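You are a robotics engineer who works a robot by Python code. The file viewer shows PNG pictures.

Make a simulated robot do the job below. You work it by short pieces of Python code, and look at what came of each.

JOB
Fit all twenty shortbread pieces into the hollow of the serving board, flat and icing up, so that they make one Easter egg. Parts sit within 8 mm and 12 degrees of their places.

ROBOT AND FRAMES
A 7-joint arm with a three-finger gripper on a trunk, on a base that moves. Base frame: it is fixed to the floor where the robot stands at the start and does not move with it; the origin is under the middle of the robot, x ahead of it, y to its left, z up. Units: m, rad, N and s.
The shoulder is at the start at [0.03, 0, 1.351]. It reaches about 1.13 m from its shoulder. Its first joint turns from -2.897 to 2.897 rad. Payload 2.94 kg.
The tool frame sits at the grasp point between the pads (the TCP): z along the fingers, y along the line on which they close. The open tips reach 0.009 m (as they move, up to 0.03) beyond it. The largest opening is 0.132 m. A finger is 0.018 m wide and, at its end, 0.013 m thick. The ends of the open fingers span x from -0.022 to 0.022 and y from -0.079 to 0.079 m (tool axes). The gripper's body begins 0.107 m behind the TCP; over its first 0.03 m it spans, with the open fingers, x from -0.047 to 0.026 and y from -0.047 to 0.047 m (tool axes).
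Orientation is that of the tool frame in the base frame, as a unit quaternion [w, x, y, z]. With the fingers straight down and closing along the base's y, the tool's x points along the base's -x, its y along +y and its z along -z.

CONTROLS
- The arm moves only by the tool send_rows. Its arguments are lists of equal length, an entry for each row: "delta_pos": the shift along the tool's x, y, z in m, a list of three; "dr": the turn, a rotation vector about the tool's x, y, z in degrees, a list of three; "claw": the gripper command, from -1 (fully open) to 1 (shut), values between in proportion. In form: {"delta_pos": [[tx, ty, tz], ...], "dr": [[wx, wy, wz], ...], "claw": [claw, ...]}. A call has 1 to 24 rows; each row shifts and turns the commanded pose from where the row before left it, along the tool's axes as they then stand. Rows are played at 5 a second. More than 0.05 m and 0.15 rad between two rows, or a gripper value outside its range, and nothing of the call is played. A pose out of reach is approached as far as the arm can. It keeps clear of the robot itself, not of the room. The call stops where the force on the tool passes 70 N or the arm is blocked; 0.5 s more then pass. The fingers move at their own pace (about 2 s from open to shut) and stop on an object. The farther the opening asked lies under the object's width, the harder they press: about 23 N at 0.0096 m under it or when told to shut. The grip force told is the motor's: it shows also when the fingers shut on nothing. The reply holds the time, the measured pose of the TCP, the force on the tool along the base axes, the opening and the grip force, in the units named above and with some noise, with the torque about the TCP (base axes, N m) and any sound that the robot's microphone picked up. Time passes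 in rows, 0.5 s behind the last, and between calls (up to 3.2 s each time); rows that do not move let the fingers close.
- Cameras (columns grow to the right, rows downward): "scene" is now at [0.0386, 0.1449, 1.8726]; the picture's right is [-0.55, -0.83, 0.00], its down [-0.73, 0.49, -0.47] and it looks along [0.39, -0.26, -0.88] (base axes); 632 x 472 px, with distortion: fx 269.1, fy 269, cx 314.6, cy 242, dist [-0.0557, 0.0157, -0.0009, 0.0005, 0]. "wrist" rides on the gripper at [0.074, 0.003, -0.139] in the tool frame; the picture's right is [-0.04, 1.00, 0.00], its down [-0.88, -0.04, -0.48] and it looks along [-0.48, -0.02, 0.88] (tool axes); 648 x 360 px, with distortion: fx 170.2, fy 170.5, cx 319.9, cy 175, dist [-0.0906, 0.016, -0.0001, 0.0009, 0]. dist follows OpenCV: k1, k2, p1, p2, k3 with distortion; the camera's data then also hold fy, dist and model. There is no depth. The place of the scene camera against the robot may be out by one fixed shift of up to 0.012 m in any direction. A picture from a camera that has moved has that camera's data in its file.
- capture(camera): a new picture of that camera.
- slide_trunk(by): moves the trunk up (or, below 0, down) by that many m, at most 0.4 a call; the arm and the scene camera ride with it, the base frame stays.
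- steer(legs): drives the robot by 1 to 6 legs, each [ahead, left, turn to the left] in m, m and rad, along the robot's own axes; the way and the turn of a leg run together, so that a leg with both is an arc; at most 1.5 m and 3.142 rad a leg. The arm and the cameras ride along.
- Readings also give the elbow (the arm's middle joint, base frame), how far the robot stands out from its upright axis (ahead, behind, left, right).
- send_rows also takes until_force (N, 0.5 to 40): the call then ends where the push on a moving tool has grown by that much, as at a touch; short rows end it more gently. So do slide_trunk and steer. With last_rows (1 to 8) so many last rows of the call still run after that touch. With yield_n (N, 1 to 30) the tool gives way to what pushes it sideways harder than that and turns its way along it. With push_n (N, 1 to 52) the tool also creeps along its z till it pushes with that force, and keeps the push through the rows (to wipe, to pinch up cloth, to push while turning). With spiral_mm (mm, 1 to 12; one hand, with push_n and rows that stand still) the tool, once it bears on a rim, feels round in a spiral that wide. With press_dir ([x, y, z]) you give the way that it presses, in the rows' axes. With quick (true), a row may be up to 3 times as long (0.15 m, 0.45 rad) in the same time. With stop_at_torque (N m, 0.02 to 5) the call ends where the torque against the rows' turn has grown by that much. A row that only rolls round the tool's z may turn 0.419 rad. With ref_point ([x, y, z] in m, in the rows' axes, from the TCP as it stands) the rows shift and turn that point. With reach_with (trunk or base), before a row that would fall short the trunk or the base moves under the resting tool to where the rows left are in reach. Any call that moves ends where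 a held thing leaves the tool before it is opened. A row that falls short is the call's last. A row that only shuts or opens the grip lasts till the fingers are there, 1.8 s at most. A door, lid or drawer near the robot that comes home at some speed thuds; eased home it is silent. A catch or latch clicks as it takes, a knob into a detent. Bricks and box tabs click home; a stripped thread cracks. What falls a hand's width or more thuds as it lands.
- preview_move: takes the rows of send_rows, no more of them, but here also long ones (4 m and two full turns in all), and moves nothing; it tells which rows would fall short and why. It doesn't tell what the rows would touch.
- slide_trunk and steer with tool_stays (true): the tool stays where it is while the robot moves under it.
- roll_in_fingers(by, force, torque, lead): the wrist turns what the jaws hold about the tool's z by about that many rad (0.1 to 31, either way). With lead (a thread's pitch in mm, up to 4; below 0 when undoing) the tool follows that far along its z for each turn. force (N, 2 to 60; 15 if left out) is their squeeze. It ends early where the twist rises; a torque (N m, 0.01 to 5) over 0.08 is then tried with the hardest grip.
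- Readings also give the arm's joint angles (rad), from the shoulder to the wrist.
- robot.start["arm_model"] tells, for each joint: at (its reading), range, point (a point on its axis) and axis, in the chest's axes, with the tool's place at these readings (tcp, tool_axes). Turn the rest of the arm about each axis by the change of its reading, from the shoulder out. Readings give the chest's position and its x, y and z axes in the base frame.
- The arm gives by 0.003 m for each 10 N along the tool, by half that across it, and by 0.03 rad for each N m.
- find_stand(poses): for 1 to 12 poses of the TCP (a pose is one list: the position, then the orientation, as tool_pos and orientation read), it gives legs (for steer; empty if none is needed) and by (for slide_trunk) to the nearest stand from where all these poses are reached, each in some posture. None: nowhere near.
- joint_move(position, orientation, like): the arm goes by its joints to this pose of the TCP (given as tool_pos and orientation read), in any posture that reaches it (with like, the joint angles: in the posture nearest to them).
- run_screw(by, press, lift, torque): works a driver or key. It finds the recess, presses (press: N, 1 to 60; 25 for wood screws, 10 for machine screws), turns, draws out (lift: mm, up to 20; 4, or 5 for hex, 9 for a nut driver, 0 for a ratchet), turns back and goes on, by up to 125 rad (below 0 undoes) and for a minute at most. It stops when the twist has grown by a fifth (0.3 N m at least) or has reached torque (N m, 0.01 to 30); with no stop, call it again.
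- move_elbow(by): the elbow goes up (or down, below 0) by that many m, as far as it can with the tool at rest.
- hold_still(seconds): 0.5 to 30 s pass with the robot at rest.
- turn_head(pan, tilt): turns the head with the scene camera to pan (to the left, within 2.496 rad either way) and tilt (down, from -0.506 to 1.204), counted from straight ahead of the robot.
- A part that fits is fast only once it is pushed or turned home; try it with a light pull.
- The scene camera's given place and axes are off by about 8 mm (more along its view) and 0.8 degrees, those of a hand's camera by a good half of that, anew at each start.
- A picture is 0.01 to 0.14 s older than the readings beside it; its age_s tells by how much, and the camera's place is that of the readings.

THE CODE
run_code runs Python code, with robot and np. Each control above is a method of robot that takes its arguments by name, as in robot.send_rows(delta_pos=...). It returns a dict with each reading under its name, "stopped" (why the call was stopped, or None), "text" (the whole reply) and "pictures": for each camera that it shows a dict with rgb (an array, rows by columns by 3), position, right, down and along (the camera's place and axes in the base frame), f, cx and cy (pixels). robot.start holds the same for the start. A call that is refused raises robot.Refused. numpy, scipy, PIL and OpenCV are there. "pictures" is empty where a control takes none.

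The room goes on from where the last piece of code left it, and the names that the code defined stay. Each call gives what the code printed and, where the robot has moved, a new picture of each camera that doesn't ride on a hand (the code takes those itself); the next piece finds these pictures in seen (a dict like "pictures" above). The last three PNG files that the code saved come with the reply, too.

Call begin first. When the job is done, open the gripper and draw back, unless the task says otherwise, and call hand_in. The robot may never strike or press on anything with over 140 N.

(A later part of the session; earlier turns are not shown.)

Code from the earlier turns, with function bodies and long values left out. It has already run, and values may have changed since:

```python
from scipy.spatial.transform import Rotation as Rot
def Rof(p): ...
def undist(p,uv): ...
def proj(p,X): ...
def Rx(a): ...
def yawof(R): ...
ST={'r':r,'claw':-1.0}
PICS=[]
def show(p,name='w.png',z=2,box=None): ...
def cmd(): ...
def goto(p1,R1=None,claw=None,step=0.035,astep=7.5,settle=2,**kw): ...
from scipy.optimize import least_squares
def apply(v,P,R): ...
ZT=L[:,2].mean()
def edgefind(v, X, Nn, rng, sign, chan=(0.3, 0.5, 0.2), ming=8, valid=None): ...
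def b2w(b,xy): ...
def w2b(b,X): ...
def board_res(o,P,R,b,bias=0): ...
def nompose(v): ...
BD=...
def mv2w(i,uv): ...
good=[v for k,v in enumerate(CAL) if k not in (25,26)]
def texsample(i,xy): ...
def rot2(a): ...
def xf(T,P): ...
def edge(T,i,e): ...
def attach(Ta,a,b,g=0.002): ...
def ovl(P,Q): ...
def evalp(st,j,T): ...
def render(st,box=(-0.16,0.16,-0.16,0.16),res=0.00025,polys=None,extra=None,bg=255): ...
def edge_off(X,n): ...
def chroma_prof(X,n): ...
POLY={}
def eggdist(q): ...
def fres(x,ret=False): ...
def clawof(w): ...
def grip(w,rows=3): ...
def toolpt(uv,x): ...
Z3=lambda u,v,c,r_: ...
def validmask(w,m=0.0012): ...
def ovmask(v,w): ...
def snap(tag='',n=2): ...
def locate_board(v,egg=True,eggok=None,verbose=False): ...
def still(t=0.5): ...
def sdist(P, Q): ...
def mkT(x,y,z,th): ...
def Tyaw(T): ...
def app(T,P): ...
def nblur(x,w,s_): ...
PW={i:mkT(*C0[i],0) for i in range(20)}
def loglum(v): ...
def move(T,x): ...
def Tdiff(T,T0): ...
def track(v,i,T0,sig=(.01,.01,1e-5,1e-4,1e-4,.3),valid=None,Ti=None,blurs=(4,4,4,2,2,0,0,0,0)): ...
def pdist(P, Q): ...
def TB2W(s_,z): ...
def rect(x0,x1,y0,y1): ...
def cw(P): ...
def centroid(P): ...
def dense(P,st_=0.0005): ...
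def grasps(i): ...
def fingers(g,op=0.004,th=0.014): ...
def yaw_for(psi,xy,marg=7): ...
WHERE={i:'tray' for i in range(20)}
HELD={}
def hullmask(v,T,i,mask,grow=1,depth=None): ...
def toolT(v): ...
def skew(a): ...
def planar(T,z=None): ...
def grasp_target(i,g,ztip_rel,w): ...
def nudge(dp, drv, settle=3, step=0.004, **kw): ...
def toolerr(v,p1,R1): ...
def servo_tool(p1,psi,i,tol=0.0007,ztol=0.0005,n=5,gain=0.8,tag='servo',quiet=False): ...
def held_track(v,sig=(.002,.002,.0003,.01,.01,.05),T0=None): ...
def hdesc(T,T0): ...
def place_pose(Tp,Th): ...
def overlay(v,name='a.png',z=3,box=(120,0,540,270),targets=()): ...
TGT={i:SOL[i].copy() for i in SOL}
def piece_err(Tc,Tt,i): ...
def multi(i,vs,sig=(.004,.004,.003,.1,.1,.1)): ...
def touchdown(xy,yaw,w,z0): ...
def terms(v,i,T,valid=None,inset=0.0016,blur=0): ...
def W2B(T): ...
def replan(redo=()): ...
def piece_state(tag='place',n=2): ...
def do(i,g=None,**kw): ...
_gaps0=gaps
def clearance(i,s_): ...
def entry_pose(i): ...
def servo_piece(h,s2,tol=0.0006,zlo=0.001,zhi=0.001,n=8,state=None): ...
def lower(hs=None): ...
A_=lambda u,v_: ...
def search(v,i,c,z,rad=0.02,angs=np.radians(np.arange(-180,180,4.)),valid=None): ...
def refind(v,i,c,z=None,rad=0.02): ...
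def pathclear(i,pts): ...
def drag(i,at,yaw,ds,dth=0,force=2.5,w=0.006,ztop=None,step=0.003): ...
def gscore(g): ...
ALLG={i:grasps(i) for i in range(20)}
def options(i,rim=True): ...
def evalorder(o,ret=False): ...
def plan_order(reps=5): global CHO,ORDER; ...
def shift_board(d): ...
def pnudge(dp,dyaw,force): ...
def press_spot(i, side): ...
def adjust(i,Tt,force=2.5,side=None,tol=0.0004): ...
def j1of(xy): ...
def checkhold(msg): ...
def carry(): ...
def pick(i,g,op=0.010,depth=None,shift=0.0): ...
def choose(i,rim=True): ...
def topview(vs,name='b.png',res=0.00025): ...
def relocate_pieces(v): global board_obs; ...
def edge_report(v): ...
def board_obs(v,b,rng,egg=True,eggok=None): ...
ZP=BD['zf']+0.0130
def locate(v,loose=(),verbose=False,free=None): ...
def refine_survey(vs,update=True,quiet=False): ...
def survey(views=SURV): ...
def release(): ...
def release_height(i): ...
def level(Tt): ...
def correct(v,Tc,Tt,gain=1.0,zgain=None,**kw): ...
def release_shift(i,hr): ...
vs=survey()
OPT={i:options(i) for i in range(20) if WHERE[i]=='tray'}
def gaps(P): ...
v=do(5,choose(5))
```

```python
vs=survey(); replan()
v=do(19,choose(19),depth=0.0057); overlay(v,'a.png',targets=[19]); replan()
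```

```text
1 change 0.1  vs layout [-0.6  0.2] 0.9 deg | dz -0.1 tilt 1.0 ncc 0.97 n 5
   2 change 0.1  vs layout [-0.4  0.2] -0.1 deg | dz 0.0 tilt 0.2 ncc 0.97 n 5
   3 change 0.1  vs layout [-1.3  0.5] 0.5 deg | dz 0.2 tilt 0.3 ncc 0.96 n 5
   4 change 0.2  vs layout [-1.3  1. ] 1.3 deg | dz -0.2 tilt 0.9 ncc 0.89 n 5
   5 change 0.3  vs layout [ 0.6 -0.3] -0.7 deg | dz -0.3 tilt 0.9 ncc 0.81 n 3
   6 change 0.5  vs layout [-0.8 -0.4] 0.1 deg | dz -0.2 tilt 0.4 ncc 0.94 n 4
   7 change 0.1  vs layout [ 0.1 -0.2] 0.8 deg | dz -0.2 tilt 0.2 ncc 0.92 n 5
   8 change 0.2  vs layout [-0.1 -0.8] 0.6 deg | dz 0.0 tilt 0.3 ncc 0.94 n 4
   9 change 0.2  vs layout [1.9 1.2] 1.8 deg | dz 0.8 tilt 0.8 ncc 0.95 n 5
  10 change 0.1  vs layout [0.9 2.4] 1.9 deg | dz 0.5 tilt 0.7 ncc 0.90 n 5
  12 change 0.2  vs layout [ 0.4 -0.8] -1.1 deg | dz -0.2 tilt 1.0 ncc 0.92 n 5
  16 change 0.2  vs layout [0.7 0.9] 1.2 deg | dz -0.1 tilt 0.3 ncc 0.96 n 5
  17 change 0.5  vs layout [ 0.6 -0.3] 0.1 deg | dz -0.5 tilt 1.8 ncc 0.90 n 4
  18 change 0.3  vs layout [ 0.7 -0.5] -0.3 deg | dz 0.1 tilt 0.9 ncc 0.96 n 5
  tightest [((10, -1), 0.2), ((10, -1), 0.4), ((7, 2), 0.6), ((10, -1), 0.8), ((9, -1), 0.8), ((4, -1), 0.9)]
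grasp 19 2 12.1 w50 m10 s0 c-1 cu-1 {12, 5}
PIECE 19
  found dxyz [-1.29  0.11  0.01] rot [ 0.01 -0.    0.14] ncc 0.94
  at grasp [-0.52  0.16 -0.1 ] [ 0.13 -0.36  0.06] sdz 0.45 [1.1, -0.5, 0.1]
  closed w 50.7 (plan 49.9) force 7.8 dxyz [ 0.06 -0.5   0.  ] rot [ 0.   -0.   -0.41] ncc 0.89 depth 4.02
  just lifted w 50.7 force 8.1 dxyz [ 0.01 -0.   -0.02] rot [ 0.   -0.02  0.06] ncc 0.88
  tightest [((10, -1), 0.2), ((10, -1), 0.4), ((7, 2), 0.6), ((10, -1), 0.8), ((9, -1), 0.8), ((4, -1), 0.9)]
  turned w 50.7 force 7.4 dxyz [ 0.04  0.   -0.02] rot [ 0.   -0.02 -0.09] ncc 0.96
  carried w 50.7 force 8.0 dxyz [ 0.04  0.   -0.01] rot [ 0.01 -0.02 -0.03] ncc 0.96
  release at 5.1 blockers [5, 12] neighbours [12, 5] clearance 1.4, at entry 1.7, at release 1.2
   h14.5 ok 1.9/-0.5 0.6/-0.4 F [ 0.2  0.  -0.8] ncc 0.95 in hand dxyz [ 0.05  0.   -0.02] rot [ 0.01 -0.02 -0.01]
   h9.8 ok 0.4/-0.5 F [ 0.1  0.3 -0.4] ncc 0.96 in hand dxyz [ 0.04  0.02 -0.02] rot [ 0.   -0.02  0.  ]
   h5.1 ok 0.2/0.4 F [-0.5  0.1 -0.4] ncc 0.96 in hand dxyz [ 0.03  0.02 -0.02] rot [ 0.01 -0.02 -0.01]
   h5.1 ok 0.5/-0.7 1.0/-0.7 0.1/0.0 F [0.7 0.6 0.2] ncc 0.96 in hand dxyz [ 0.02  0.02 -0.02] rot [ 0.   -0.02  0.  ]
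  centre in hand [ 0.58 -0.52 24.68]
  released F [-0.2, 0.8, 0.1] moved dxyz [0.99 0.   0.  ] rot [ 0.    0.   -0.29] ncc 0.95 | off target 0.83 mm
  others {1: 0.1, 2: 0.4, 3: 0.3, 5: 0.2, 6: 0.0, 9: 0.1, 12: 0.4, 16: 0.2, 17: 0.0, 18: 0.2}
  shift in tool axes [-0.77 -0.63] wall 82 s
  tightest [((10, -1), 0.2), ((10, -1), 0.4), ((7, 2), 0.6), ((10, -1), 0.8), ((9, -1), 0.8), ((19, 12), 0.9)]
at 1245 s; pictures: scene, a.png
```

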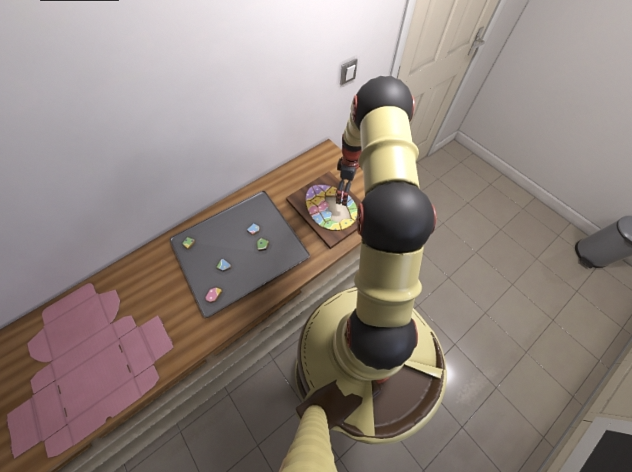

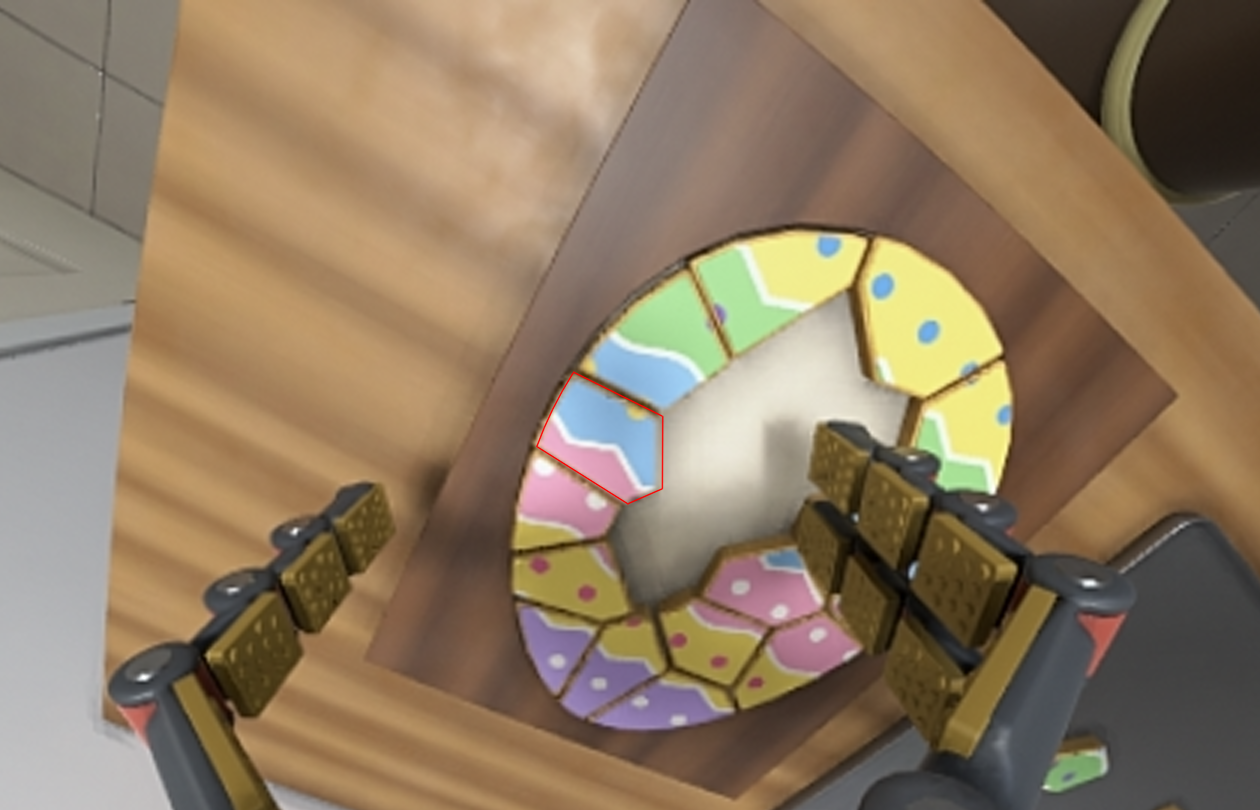

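```python
TD=dict(c=np.array([0.705,0.061]),th=0.0,hl=0.197,hw=0.230,zt=0.8935,zf=0.89,f=BD['f'],g=BD['g'])
def tray_obs(v,b,rng):
    out=[]; cam=w2b(b,v['position']); c,s_=np.cos(b['th']),np.sin(b['th']); rot=lambda n:np.c_[c*n[:,0]-s_*n[:,1],s_*n[:,0]+c*n[:,1],np.zeros(len(n))]; h=[b['hl'],b['hw']]
    for k,(ax,sg) in enumerate([(0,1),(0,-1),(1,1),(1,-1)]):
        if cam[ax]*sg>h[ax]-0.03: continue
        tt=np.arange(-h[1-ax]+0.025,h[1-ax]-0.024,0.008); P=np.zeros((len(tt),2));P[:,ax]=sg*h[ax];P[:,1-ax]=tt; n=np.zeros_like(P);n[:,ax]=sg
        X=np.c_[b2w(b,P),np.full(len(P),b['zt'])]; near=np.hypot(*(X-v['position'])[:,:2].T)<1.9*(v['position'][2]-b['zt'])
        ok,X,g=edgefind(v,X,rot(n),rng,1,chan=(1.,0,-1.),ming=3); ok&=near
        for uv in proj(v,X[ok]) if ok.any() else []: out.append((k,*undist(v,uv)[0]))
    return np.array(out).reshape(-1,3)
TV=[v for v in PICS if v['tag'] in('closed','pre') and 'sd' in v and v['sd'][2]<0.00021 and toolT(v)[1,3]>-0.2]+good[::2]
for rng in (0.008,0.004,0.003):
    TO=[tray_obs(v,TD,rng) for v in TV]
    def mk(x): return dict(TD,c=x[:2],th=x[2],hl=x[3],hw=x[4],zt=x[5])
    so=least_squares(lambda x:np.concatenate([board_res(o,v['position'],Rof(v),mk(x)) for o,v in zip(TO,TV) if len(o)]),np.r_[TD['c'],TD['th'],TD['hl'],TD['hw'],TD['zt']],loss='soft_l1',f_scale=0.3,x_scale=1e-3); TD=mk(so.x); print(so.x,len(so.fun),np.median(abs(so.fun)))
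def tray_pose(v):
    P,R=nompose(v); x=np.zeros(6); w=dict(v); apply(w,P,R)
    for rng in (0.004,0.003):
        o=tray_obs(w,TD,rng)
        so=least_squares(lambda x:np.r_[np.arcsinh(board_res(o,P+x[:3],Rot.from_rotvec(x[3:]).as_matrix()@R,TD)/0.4)*0.6,x[:3]/0.0007,x[3:]/0.0013],x,x_scale=1e-3); x=so.x; apply(w,P+x[:3],Rot.from_rotvec(x[3:]).as_matrix()@R)
    return w,len(o)
E=[]
for v in TV:
    w,n=tray_pose(v); E.append((w['position'][2]-v['position'][2],nompose(v)[0][2]-v['position'][2],n))
E=np.array(E); print(len(E),'z error by tray edges',E[:,0].mean()*1e3,E[:,0].std()*1e3,'by reading',E[:,1].mean()*1e3,E[:,1].std()*1e3)
for v in [v for v in PICS if v['tag'] in('servo','closed')][-4:]:
    w,n=tray_pose(v); print(v['tag'],n,'tray %.2f'%((w['position'][2]-0.898)*1e3),'pieces %.2f'%((v['position'][2]-0.898)*1e3),'reading %.2f'%((nompose(v)[0][2]-0.898)*1e3))
```

```text
[ 0.7105  0.0623 -0.0053  0.1997  0.2301  0.8928] 2384 0.11785260915946771
[ 0.7107  0.0623 -0.0057  0.1999  0.23    0.8928] 2702 0.11777790622427435
[ 0.7107  0.0622 -0.0057  0.1999  0.23    0.8928] 2733 0.119407186099319
43 z error by tray edges 0.023787529900117246 0.31423685369624693 by reading 0.06376587734829724 0.6132442852789427
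servo 3 tray 168.92 pieces 167.89 reading 168.98
servo 3 tray 159.66 pieces 159.05 reading 159.58
servo 3 tray 161.42 pieces 160.34 reading 161.29
closed 4 tray 162.52 pieces 161.83 reading 162.59
at 1245 s; pictures: none, as the robot has not moved
```

```python
def _loc0(v,loose=(),verbose=False,free={}):
    P0_,R0_=nompose(v); apply(v,P0_,R0_); base=v.setdefault('valid0',v['valid']).copy()
    if HELD: hullmask(v,toolT(v)@HELD['T'],HELD['i'],base,2)
    onb=toolT(v)[1,3]<-0.22
    ids=[i for i in range(20) if WHERE[i]!='hand' and (i in loose or np.hypot(*(PW[i][:2,3]-v['position'][:2]))<(1.15 if onb else 1.4)*(v['position'][2]-PW[i][2,3]))]
    Ts={i:PW[i].copy() for i in ids}; x=np.zeros(6); info={}; o=np.zeros((0,3)); MD=BD if onb else TD
    for it,bl in enumerate((5,4,2,0,0,0)):
        n=6+6*len(ids); H=np.zeros((n,n)); b=np.zeros(n); Lp=np.diag(1/np.r_[[.0008,.0008,.0006],[.0013]*3]**2); H[:6,:6]+=Lp; b[:6]-=Lp@x
        if it in (0,2,4):
            bm=base.copy()
            for j in range(20):
                if WHERE[j]==('board' if onb else 'tray'): hullmask(v,Ts.get(j,PW[j]),j,bm,1)
            v['valid']=bm; o=board_obs(v,BD,0.004 if it==0 else 0.002) if onb else tray_obs(v,TD,0.004 if it==0 else 0.003)
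        if len(o):
            f=lambda z:board_res(o,v['position']+z[:3],Rot.from_rotvec(z[3:]).as_matrix()@Rof(v),MD)
            r0=f(np.zeros(6)); J=np.stack([(f(np.eye(6)[k]*1e-5)-r0)/1e-5 for k in range(6)],1); w=1/(1+(r0/(1.0 if it<2 else 0.3))**2)/(0.4 if onb else 0.55)**2
            H[:6,:6]+=(J*w[:,None]).T@J; b[:6]-=(J*w[:,None]).T@r0
        v['valid']=base
        for k,i in enumerate(ids):
            sl=slice(6+6*k,12+6*k)
            sg=free.get(i,(.005,.005,5e-5,1e-3,1e-3,.2) if i in loose else ((2e-4,2e-4,5e-5,1e-3,1e-3,.004) if WHERE[i]=='tray' else (5e-4,5e-4,1e-4,2e-3,2e-3,.02)))
            Lp=np.diag(1/np.array(sg)**2); H[sl,sl]+=Lp; b[sl]-=Lp@Tdiff(Ts[i],PW[i])
            tm=terms(v,i,Ts[i],blur=bl)
            if tm is None: info.pop(i,None); continue
            info[i]=tm[2:]
            if it>3 and tm[2]<0.55: continue
            A=np.zeros((6,n)); A[:3,:3]=-np.eye(3); A[:3,3:6]=skew(Ts[i][:3,3]-v['position']); A[3:,3:6]=-np.eye(3); A[:,sl]=np.eye(6); kq=1 if onb else 0.35
            H+=A.T@tm[0]@A*kq; b+=A.T@tm[1]*kq
        dx=np.linalg.solve(H,b); x=x+dx[:6]; apply(v,P0_+x[:3],Rot.from_rotvec(x[3:]).as_matrix()@R0_)
        for k,i in enumerate(ids): Ts[i]=move(Ts[i],dx[6+6*k:12+6*k])
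    sd=np.sqrt(np.diag(np.linalg.inv(H))); v['Ts']={i:Ts[i] for i in info}; v['info']=info; v['sd']=sd[:6]; v['psd']={i:sd[6+6*k:12+6*k] for k,i in enumerate(ids)}; v['nb']=len(o); v['x']=x
    if verbose: print('   loc nb',len(o),'x',(x*1000).round(1),'sd',(sd[:6]*1000).round(2),{i:(round(a[0],2),round(float(a[1]),1)) for i,a in info.items()})
    return v
def gaps(P):
    g_,lab=_gaps0(P); return g_+np.array([0.0002 if l[1]<0 else -0.0005 for l in lab]),lab
DEPTH=0.006
v=do(15,choose(15)); overlay(v,'a.png',targets=[15])
v=do(0,choose(0)); overlay(v,'b.png',targets=[0])
```

```text
grasp 15 3 13.0 w42 m16 s0 c4 cu-6 {16, 2, 18, 12}
PIECE 15
  found dxyz [-0.02 -0.02  0.  ] rot [ 0.    0.   -0.03] ncc 0.90
  at grasp [-0.18 -0.19  0.27] [ 0.04  0.1  -0.37] sdz 0.23 [-0.2, -0.4, 0.0]
  closed w 42.1 (plan 42.5) force 5.9 dxyz [0.43 0.95 0.  ] rot [0.   0.   0.16] ncc 0.66 depth 5.97
  just lifted w 42.1 force 6.1 dxyz [-0.01 -0.   -0.  ] rot [-0.   -0.    0.02] ncc 0.66
  tightest [((10, -1), 0.2), ((10, -1), 0.4), ((7, 2), 0.6), ((10, -1), 0.8), ((9, -1), 0.8), ((19, 12), 0.9)]
  turned w 42.1 force 6.5 dxyz [-0.15 -0.    0.01] rot [0.01 0.01 0.25] ncc 0.81
  carried w 42.1 force 5.5 dxyz [ 0.27 -0.08  0.03] rot [-0.01  0.03 -0.1 ] ncc 0.87
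  release at 7.1 blockers [2, 12, 18] neighbours [2, 1, 18, 12, 19, 9] clearance 1.0, at entry 1.2, at release 0.7
   h14.5 ok 2.6/-0.2 1.4/0.7 0.5/-0.7 F [-0.3  0.  -0.8] ncc 0.87 in hand dxyz [ 0.27 -0.1   0.03] rot [-0.01  0.03  0.  ]
   h10.8 ok 0.8/0.6 0.4/0.6 F [ 0.2  0.1 -0.5] ncc 0.87 in hand dxyz [ 0.28 -0.1   0.03] rot [-0.01  0.04 -0.04]
   h7.1 ok 0.7/-0.3 F [ 0.   0.6 -0.5] ncc 0.84 in hand dxyz [ 0.36 -0.17  0.04] rot [-0.01  0.05  0.02]
   h7.1 ok 0.9/-0.6 0.6/0.4 0.8/0.3 0.3/0.2 F [-0.2 -0.7 -0.2] ncc 0.85 in hand dxyz [ 0.35 -0.15  0.04] rot [-0.01  0.04 -0.02]
  centre in hand [-0.02 -0.24 23.16]
  released F [0.0, -0.1, -0.5] moved dxyz [0.4  0.35 0.  ] rot [ 0.    0.   -0.05] ncc 0.85 | off target 0.27 mm
  others {1: 0.2, 2: 0.1, 3: 0.2, 4: 0.1, 9: 0.3, 10: 0.3, 12: 0.4, 16: 0.2, 17: 0.3, 18: 0.1, 19: 0.7}
  shift in tool axes [0.51 0.12] wall 103 s
grasp 0 0 11.6 w36 m12 s2 c-0 cu6 {17, 6}
PIECE 0
  found dxyz [-0.12 -0.2  -0.  ] rot [ 0.    0.   -0.25] ncc 0.90
  at grasp [ 0.7  -0.2  -0.29] [-0.18  0.04  0.21] sdz 0.31 [0.2, 0.1, 0.9]
  closed w 36.4 (plan 35.9) force 8.6 dxyz [-1.14 -0.53  0.  ] rot [-0.   -0.    0.22] ncc 0.75 depth 5.96
  just lifted w 36.4 force 8.6 dxyz [-0.    0.01 -0.  ] rot [-0.   -0.   -0.04] ncc 0.75
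  tightest [((10, -1), 0.2), ((10, -1), 0.4), ((7, 2), 0.6), ((10, -1), 0.8), ((9, -1), 0.8), ((19, 12), 0.9)]
STOPPED: stopped in row 2: the held thing left the tool; the commanded pose is now the measured one
Traceback (most recent call last):
  File "code74", line 39, in <module>
    v=do(0,choose(0)); overlay(v,'b.png',targets=[0])
  File "code51", line 4, in do
    t0=time.time(); print('PIECE',i); pick(i,g or CHO[i][0],**kw); carry(); v,Tc=lower(); Rt=toolT(v)[:3,:3]
                                                                   ~~~~~^^
  File "code61", line 16, in carry
    y1=psi+j1of(pt)-j1of(p0); goto(p0,y1,astep=5,settle=3); checkhold('turned')
                                                            ~~~~~~~~~^^^^^^^^^^
  File "code61", line 10, in checkhold
    if r['stopped']: raise RuntimeError(r['stopped'])
                     ^^^^^^^^^^^^^^^^^^^^^^^^^^^^^^^^
RuntimeError: stopped in row 2: the held thing left the tool; the commanded pose is now the measured one
at 1319 s; pictures: scene, a.png
```

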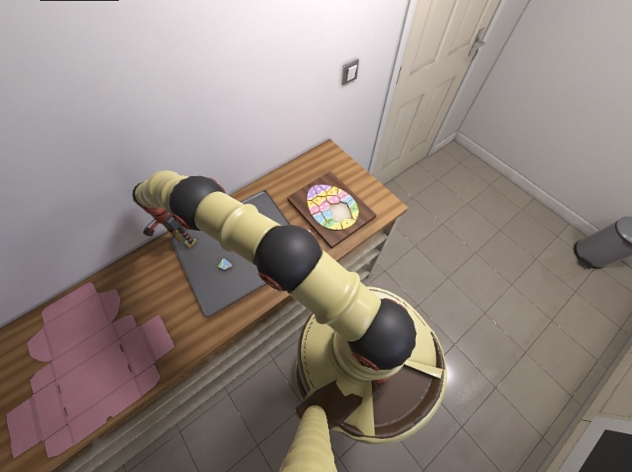

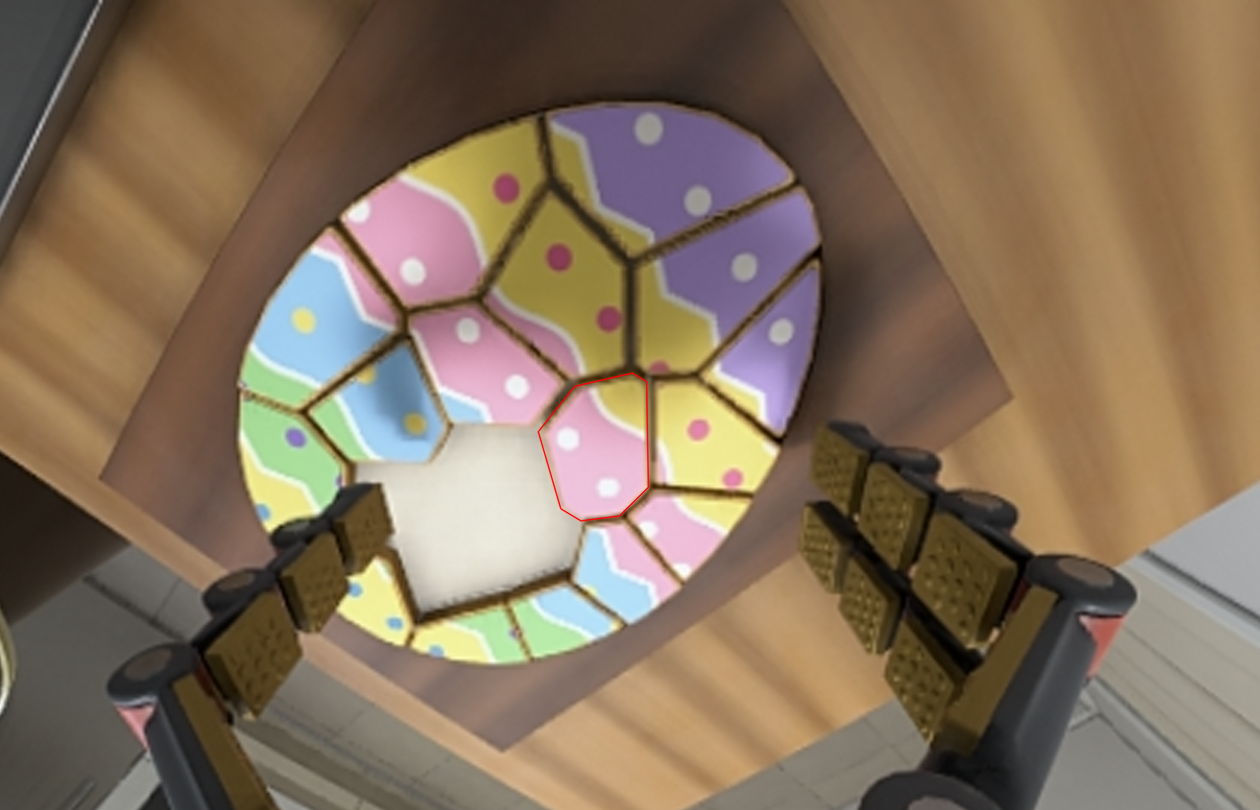

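```python
HELD.clear(); WHERE[0]='hand'; p0,_=cmd(); goto(np.r_[p0[:2],0.972],step=0.01,claw=-1,settle=6); ST['yaw']=yawof(cmd()[1])
goto([0.84,0.21,0.965],0,settle=5); va=locate(snap('lost',3),verbose=True); refind(va,0,PW[0][:2,3],ZT); show(va,'a.png',z=4,box=(190,20,450,220))
for g in sorted([g for g in ALLG[0] if g['slope']<0.3],key=lambda g:-gscore(g))[:12]: print(g['e'],round(gscore(g),1),'w%.0f m%.0f s%.1f c%.0f cu%.0f hi%.0f lo%.0f'%(g['w']*1e3,g['marg']*1e3,g['slope'],g['com']*1e3,g['cu']*1e3,g['hi']*1e3,g['lo']*1e3),round(np.degrees(g['G'][2])),round((np.degrees(g['G'][2]+TGT[0][2]+BD['th'])+180)%360-180))
```

```text
loc nb 69 x [-0.2  0.1 -0.5 -0.  -0.2 -0.2] sd [0.36 0.33 0.24 0.96 1.11 0.96] {14: (0.97, 1.0)}
  refind 0 0.0001 [0.8371 0.2213] -0.5 ncc 0.97
3 9.1 w44 m9 s0.0 c8 cu-4 hi22 lo-13 17 58
3 9.1 w44 m9 s0.0 c9 cu-3 hi22 lo-12 17 58
3 8.7 w44 m9 s0.0 c7 cu-5 hi22 lo-14 17 58
3 8.4 w44 m9 s0.0 c10 cu-2 hi22 lo-11 17 58
3 8.2 w44 m9 s0.0 c6 cu-6 hi21 lo-15 17 58
3 7.8 w44 m9 s0.0 c11 cu-1 hi22 lo-10 17 58
3 7.8 w44 m9 s0.0 c5 cu-7 hi20 lo-16 17 58
3 7.3 w44 m9 s0.0 c4 cu-8 hi19 lo-17 17 58
3 7.1 w44 m9 s0.0 c12 cu-0 hi22 lo-9 17 58
2 7.1 w36 m7 s0.0 c10 cu-4 hi22 lo-12 118 159
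2 6.8 w36 m8 s0.2 c8 cu-6 hi22 lo-14 118 159
2 6.7 w36 m7 s0.0 c11 cu-3 hi22 lo-11 118 159
at 1324 s; pictures: scene, a.png
```

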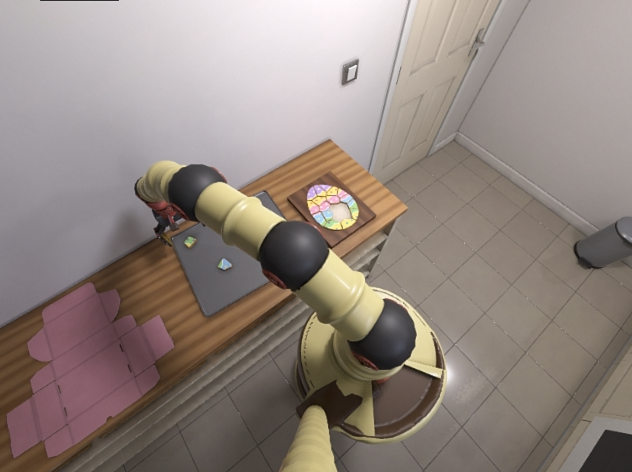

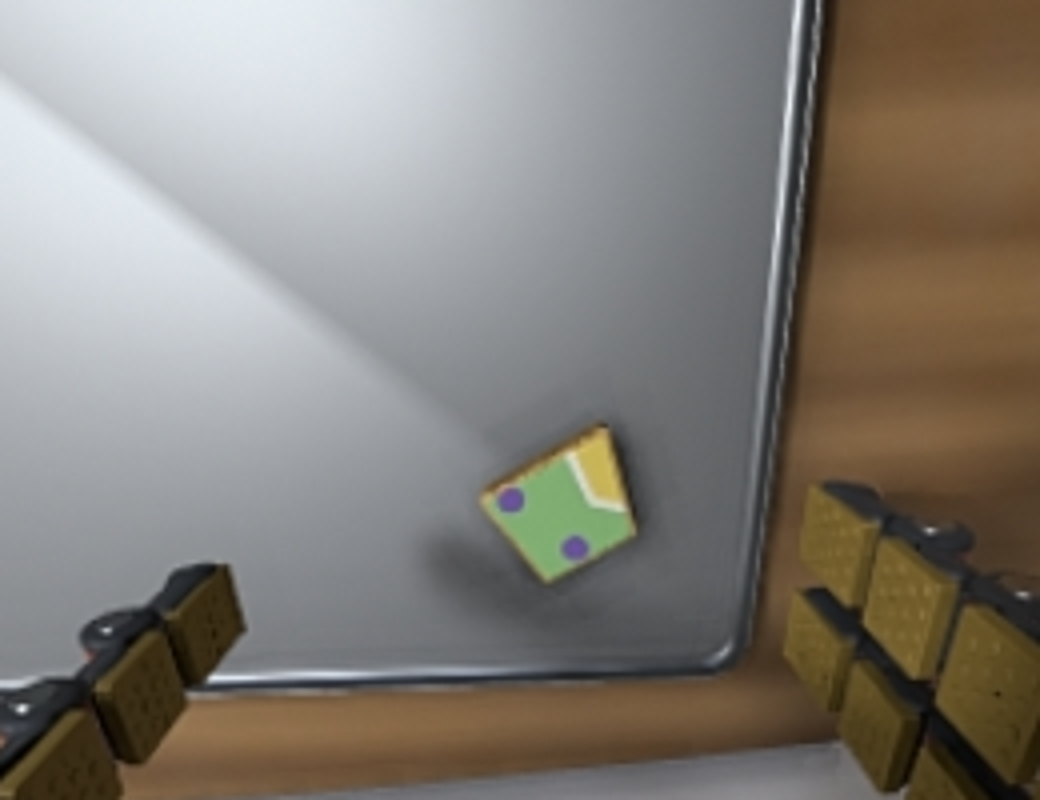

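```python
WHERE[0]='tray'
_gs1=gscore
def gscore(g): return _gs1(g) if g['slope']<0.05 and abs(g['cu'])<0.0052 else -10
v=do(0,choose(0),depth=0.0062); overlay(v,'b.png',targets=[0]); replan()
for j in (11,13,14): choose(j)
```

```text
grasp 0 3 9.1 w44 m9 s0 c8 cu-4 {17, 5, 6}
PIECE 0
  found dxyz [-0.05  0.22  0.  ] rot [ 0.  -0.  -0.2] ncc 0.89
  at grasp [-0.18  0.04  0.17] [-0.17  0.06  0.36] sdz 0.48 [-0.5, 0.3, 0.3]
  closed w 44.7 (plan 44.1) force 8.1 dxyz [ 0.   -0.61  0.  ] rot [-0.   -0.    0.83] ncc 0.83 depth 7.43
  just lifted w 44.7 force 7.6 dxyz [ 0.   -0.02 -0.  ] rot [ 0.   -0.   -0.08] ncc 0.82
  tightest [((10, -1), 0.2), ((10, -1), 0.4), ((7, 2), 0.6), ((10, -1), 0.8), ((9, -1), 0.8), ((19, 12), 0.9)]
  turned w 44.7 force 8.1 dxyz [ 0.12  0.08 -0.  ] rot [-0.   -0.01  0.09] ncc 0.82
  carried w 44.7 force 8.7 dxyz [ 0.02  0.09 -0.01] rot [-0.   -0.01  0.13] ncc 0.94
  release at 8.5 blockers [5, 6, 17] neighbours [17, 6] clearance 1.7, at entry 3.5, at release 1.9
   h14.5 ok 1.5/0.4 0.9/-0.8 0.4/0.3 F [ 0.   0.8 -0.3] ncc 0.95 in hand dxyz [ 0.01  0.08 -0.01] rot [-0.   -0.01  0.13]
   h11.5 ok 0.7/0.1 0.5/-0.0 F [0.1 0.  0.1] ncc 0.95 in hand dxyz [ 0.01  0.08 -0.01] rot [-0.   -0.01  0.18]
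   h8.5 ok 0.4/-0.4 F [-0.2  0.4  0. ] ncc 0.94 in hand dxyz [-0.01  0.09 -0.01] rot [-0.   -0.01  0.16]
   h8.5 ok 0.8/-0.2 0.5/-0.2 0.7/-0.1 0.2/0.1 F [ 0.6 -0.5 -0.1] ncc 0.94 in hand dxyz [ 0.01  0.06 -0.01] rot [ 0.   -0.01  0.18]
  centre in hand [ 0.61 -0.87 21.58]
  released F [0.0, -0.4, 0.1] moved dxyz [-0.06 -1.37  0.  ] rot [ 0.    0.   -0.45] ncc 0.96 | off target 0.99 mm
  others {1: 0.1, 2: 0.2, 3: 0.4, 4: 0.3, 5: 0.3, 6: 0.1, 7: 0.1, 8: 0.1, 15: 0.3, 17: 0.3, 19: 0.5}
  shift in tool axes [ 1.2  -0.71] wall 95 s
  tightest [((10, -1), 0.2), ((10, -1), 0.4), ((7, 2), 0.6), ((10, -1), 0.8), ((9, -1), 0.8), ((19, 12), 0.9)]
grasp 11 0 15.0 w50 m14 s0 c-0 cu4 {0, 17, 19, 5, 15}
grasp 13 1 15.2 w50 m16 s0 c-0 cu-1 {0, 8, 6, 7}
grasp 14 2 9.3 w51 m7 s0 c-0 cu2 {2, 19, 15, 7}
at 1373 s; pictures: scene, b.png
```

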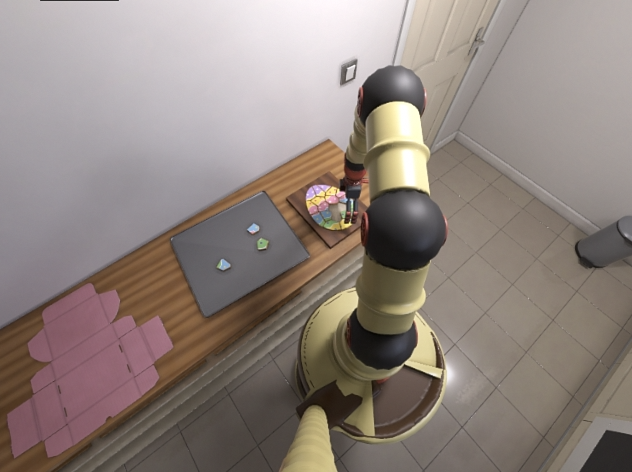

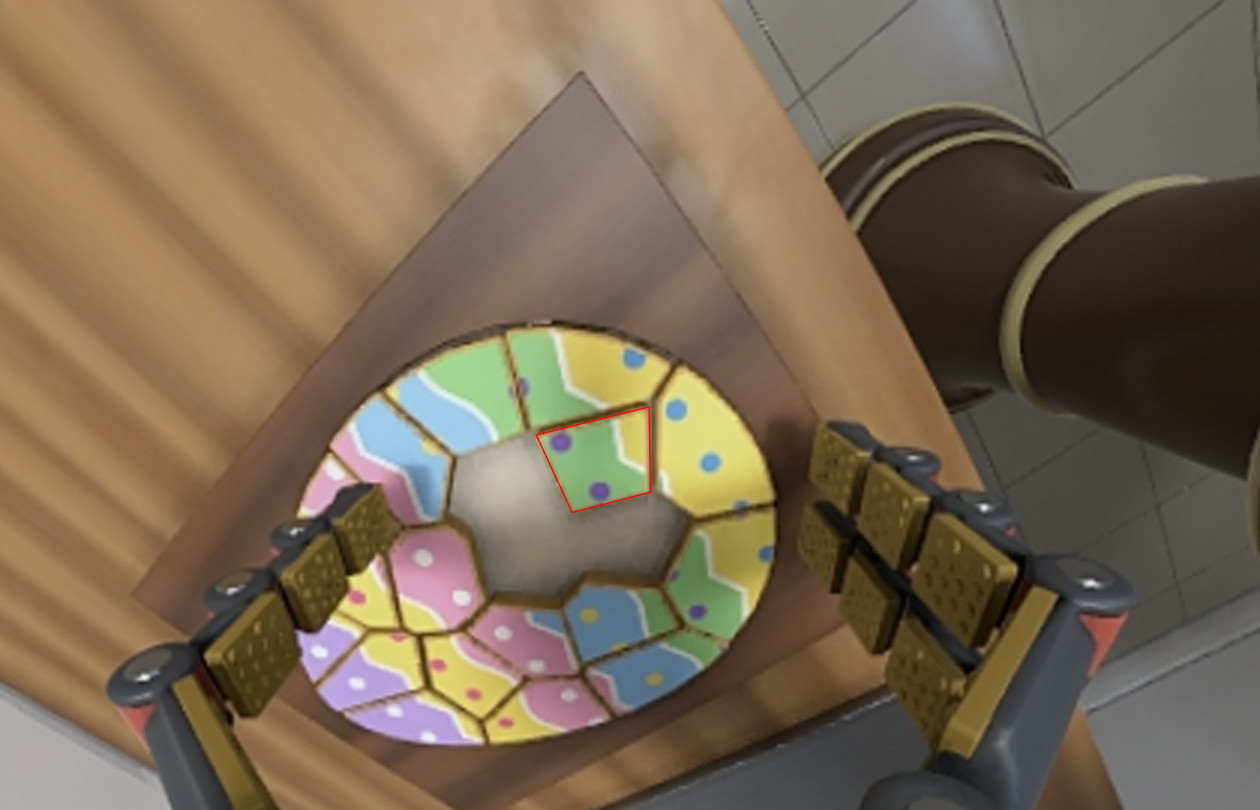

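```python
def release_shift(i,hr):
    Tt=TB2W(TGT[i],ZP)@np.linalg.inv(HELD['T']); c=app(HELD['T'],centroid(POLY[i]))[0]
    sx=-0.0001-np.clip(c/0.006,-1,1)*0.15*hr
    return rot2(-BD['th'])@(Tt[:3,:3]@np.array([sx,-0.0002,0]))[:2]
vs=survey(); P=replan(); g_,lab=gaps(P); print([(l,round(float(x*1e3),1)) for l,x in zip(lab,g_) if set(l)&{11,13,14}]); topview(vs)
v=do(14,choose(14)); overlay(v,'a.png',targets=[14])
```

```text
0 change 0.1  vs layout [ 0.8 -0.7] -0.2 deg | dz 0.1 tilt 0.6 ncc 0.90 n 4
   1 change 0.1  vs layout [-0.5  0.3] 0.9 deg | dz 0.1 tilt 0.7 ncc 0.97 n 5
   2 change 0.1  vs layout [-0.3  0.3] -0.1 deg | dz 0.1 tilt 0.3 ncc 0.97 n 5
   3 change 0.1  vs layout [-1.3  0.6] 0.5 deg | dz 0.2 tilt 0.2 ncc 0.96 n 5
   4 change 0.1  vs layout [-1.2  1. ] 1.4 deg | dz -0.1 tilt 0.6 ncc 0.92 n 5
   5 change 0.3  vs layout [ 0.9 -0.3] -0.7 deg | dz 0.1 tilt 1.0 ncc 0.83 n 4
   6 change 0.3  vs layout [-0.5 -0.4] 0.1 deg | dz -0.0 tilt 0.9 ncc 0.92 n 4
   7 change 0.1  vs layout [ 0.3 -0.2] 0.8 deg | dz 0.1 tilt 0.1 ncc 0.93 n 5
   8 change 0.2  vs layout [ 0.  -0.9] 0.6 deg | dz 0.2 tilt 0.4 ncc 0.93 n 4
   9 change 0.2  vs layout [2.1 1.3] 1.8 deg | dz 0.7 tilt 0.4 ncc 0.94 n 5
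  10 change 0.2  vs layout [1.  2.5] 1.9 deg | dz 0.5 tilt 0.7 ncc 0.88 n 5
  12 change 0.6  vs layout [ 0.9 -0.8] -0.7 deg | dz -0.2 tilt 0.5 ncc 0.92 n 5
  15 change 0.1  vs layout [ 0.9 -0.5] -0.2 deg | dz -0.1 tilt 1.2 ncc 0.91 n 5
  16 change 0.2  vs layout [0.9 1. ] 1.2 deg | dz 0.0 tilt 0.5 ncc 0.96 n 5
  17 change 0.3  vs layout [ 0.9 -0.4] 0.3 deg | dz -0.1 tilt 1.7 ncc 0.84 n 4
  18 change 0.2  vs layout [ 0.8 -0.5] -0.3 deg | dz 0.2 tilt 0.7 ncc 0.96 n 5
  19 change 0.7  vs layout [ 1.  -1.4] -0.8 deg | dz -0.0 tilt 1.1 ncc 0.93 n 5
  tightest [((10, -1), -0.0), ((10, -1), 0.2), ((7, 2), 0.6), ((10, -1), 0.7), ((9, -1), 0.7), ((19, -1), 0.9)]
[((2, 14), 2.0), ((2, 14), 1.5), ((15, 14), 2.5), ((15, 14), 1.4), ((11, 14), 1.1), ((11, 14), 2.2), ((11, 15), 1.9), ((11, 15), 1.5), ((7, 14), 1.9), ((7, 14), 1.7), ((19, 11), 1.7), ((19, 11), 3.1), ((0, 11), 1.5), ((0, 11), 2.0), ((13, 14), 2.3), ((13, 14), 2.0), ((13, 11), 1.8), ((13, 11), 1.7), ((13, 7), 1.8), ((13, 7), 2.0), ((13, 0), 2.1), ((13, 0), 1.8), ((8, 13), 1.5), ((8, 13), 1.3), ((5, 11), 1.3), ((5, 11), 0.9), ((6, 13), 1.9), ((6, 13), 2.8)]
grasp 14 2 9.3 w51 m7 s0 c-0 cu2 {2, 19, 15, 7}
PIECE 14
  found dxyz [0.19 0.17 0.  ] rot [0.   0.   0.69] ncc 0.82
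  at grasp [-0.41 -0.47 -0.04] [ 0.04 -0.16  0.14] sdz 0.20 [0.2, -0.7, -0.6]
  closed w 52.1 (plan 50.7) force 10.0 dxyz [-0.33  0.91  0.  ] rot [0.   0.   0.19] ncc 0.64 depth 5.21
  just lifted w 52.1 force 10.1 dxyz [-0.   -0.04 -0.  ] rot [-0.   -0.   -0.11] ncc 0.64
  tightest [((10, -1), -0.0), ((10, -1), 0.2), ((7, 2), 0.6), ((10, -1), 0.7), ((9, -1), 0.7), ((19, -1), 0.9)]
  turned w 52.1 force 9.6 dxyz [ 0.11  0.01 -0.02] rot [ 0.   -0.01 -0.  ] ncc 0.92
  carried w 52.1 force 9.9 dxyz [ 0.08 -0.07 -0.01] rot [ 0.   -0.01 -0.22] ncc 0.91
  release at 6.3 blockers [2, 7, 15, 19] neighbours [2, 15, 7] clearance 1.4, at entry 3.0, at release 1.4
   h14.5 ok 1.6/-0.2 0.8/-0.1 0.5/-1.1 F [-0.2  0.3  0.3] ncc 0.90 in hand dxyz [ 0.08 -0.11 -0.01] rot [ 0.   -0.01 -0.34]
   h10.4 ok 0.9/1.1 0.7/-0.2 0.4/-0.1 F [-0.6  0.3  0.6] ncc 0.90 in hand dxyz [ 0.08 -0.11 -0.01] rot [ 0.   -0.01 -0.31]
   h6.3 ok 0.7/0.6 F [ 0.1 -0.2  0.2] ncc 0.90 in hand dxyz [ 0.08 -0.08 -0.01] rot [ 0.   -0.01 -0.28]
   h6.3 ok 1.2/-0.5 1.5/0.5 0.6/0.5 0.4/-0.6 0.4/-0.5 0.7/0.6 1.0/-0.5 1.3/0.7 0.3/-0.4 F [ 1.   0.7 -1.1] ncc 0.90 in hand dxyz [ 0.09 -0.11 -0.01] rot [ 0.   -0.01 -0.39]
  centre in hand [-0.73 -0.49 23.46]
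  released F [0.2, -1.0, 0.2] moved dxyz [-0.04 -0.65  0.  ] rot [0.   0.   0.37] ncc 0.90 | off target 0.36 mm
  others {0: 0.0, 1: 0.2, 2: 0.1, 3: 0.2, 5: 0.1, 6: 0.1, 7: 0.1, 8: 0.2, 9: 0.1, 10: 0.2, 15: 0.1, 16: 0.2, 17: 0.0, 18: 0.2, 19: 0.1}
  shift in tool axes [ 0.22 -0.62] wall 127 s
at 1448 s; pictures: scene, b.png, a.png
```

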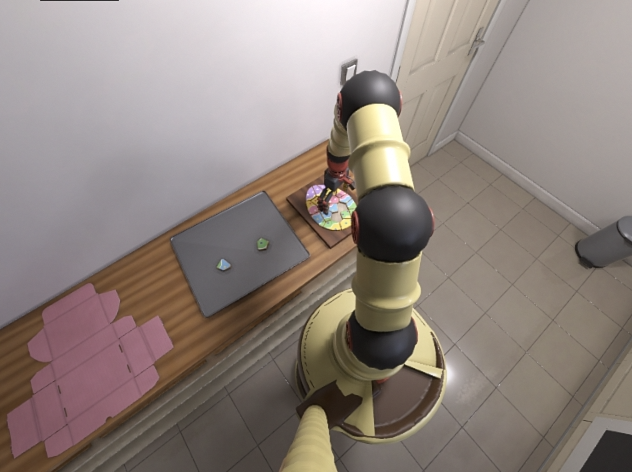

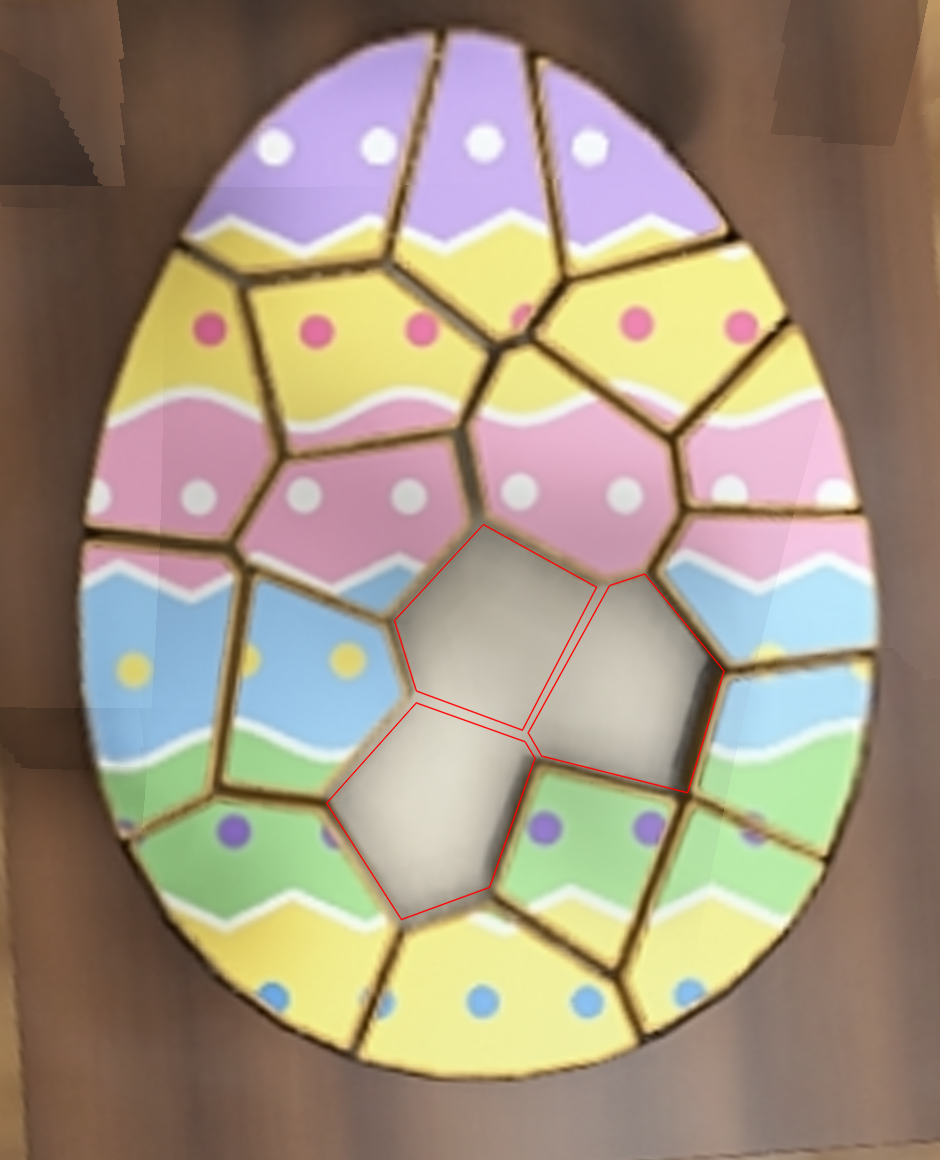

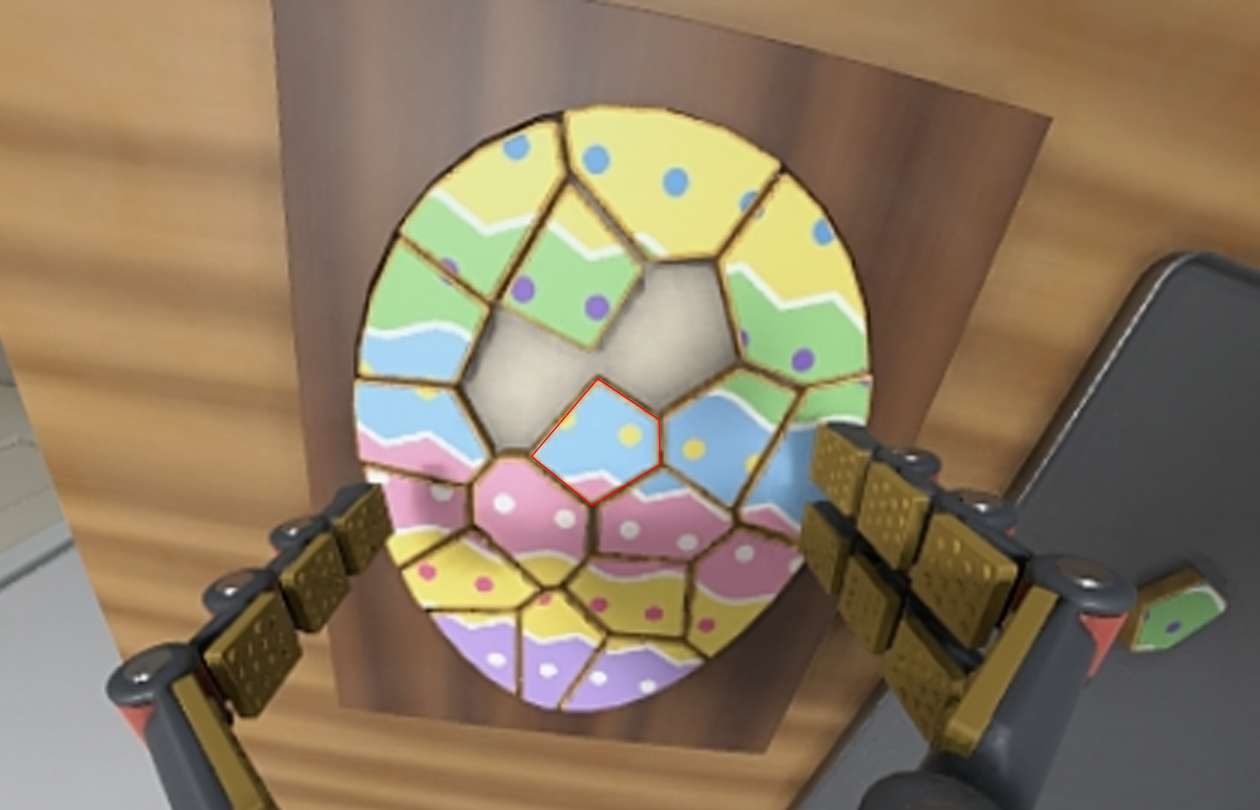

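```python
v=do(11,choose(11),depth=0.0058); overlay(v,'a.png',targets=[11])
```

```text
grasp 11 0 15.0 w50 m14 s0 c-0 cu4 {0, 17, 19, 5, 15}
PIECE 11
  found dxyz [-0.18  0.27 -0.  ] rot [ 0.   -0.   -0.04] ncc 0.94
  at grasp [-0.23  0.43  0.38] [0.33 0.17 0.28] sdz 0.27 [0.7, 0.5, -0.7]
  closed w 50.5 (plan 50.4) force 7.2 dxyz [ 0.39 -0.5  -0.  ] rot [0.   0.   0.86] ncc 0.75 depth 5.33
  just lifted w 50.5 force 7.4 dxyz [ 0. -0.  0.] rot [ 0.   -0.    0.01] ncc 0.74
  tightest [((10, -1), -0.0), ((10, -1), 0.2), ((7, 2), 0.6), ((10, -1), 0.7), ((9, -1), 0.7), ((19, -1), 0.9)]
  turned w 50.5 force 7.3 dxyz [ 0.44 -0.11  0.  ] rot [-0.   -0.    0.53] ncc 0.72
  carried w 50.5 force 7.7 dxyz [ 0.37 -0.1  -0.  ] rot [-0.    0.    0.49] ncc 0.88
  release at 6.4 blockers [0, 15, 17, 19] neighbours [14, 15, 19, 0, 5] clearance 0.9, at entry 1.0, at release 0.8
   h14.5 ok 1.4/0.2 0.6/0.3 F [ 0.1  0.4 -0.4] ncc 0.88 in hand dxyz [ 0.36 -0.1  -0.  ] rot [-0.   -0.01  0.47]
   h10.5 ok 0.8/0.2 0.7/0.0 1.0/0.2 0.2/0.2 F [-0.1  0.3 -0.8] ncc 0.88 in hand dxyz [ 0.35 -0.1   0.  ] rot [-0.    0.    0.51]
   h6.4 ok 0.7/-0.1 F [-0.7  0.4 -0.3] ncc 0.88 in hand dxyz [ 0.39 -0.12 -0.  ] rot [-0.   -0.01  0.59]
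   h6.4 ok 0.9/-0.4 0.4/-0.3 F [0.  0.1 0. ] ncc 0.88 in hand dxyz [ 0.38 -0.11 -0.  ] rot [ 0.   -0.    0.57]
  centre in hand [ 0.49 -1.09 23.46]
  released F [-0.7, -0.3, 0.1] moved dxyz [-0.4   0.48  0.  ] rot [ 0.    0.   -0.02] ncc 0.86 | off target 0.82 mm
  others {0: 0.2, 1: 0.0, 2: 0.1, 3: 0.2, 4: 0.5, 5: 1.2, 7: 0.1, 10: 0.1, 12: 0.2, 14: 0.2, 15: 0.2, 17: 0.1, 19: 0.2}
  shift in tool axes [-0.34  0.53] wall 101 s
at 1500 s; pictures: scene, a.png
```

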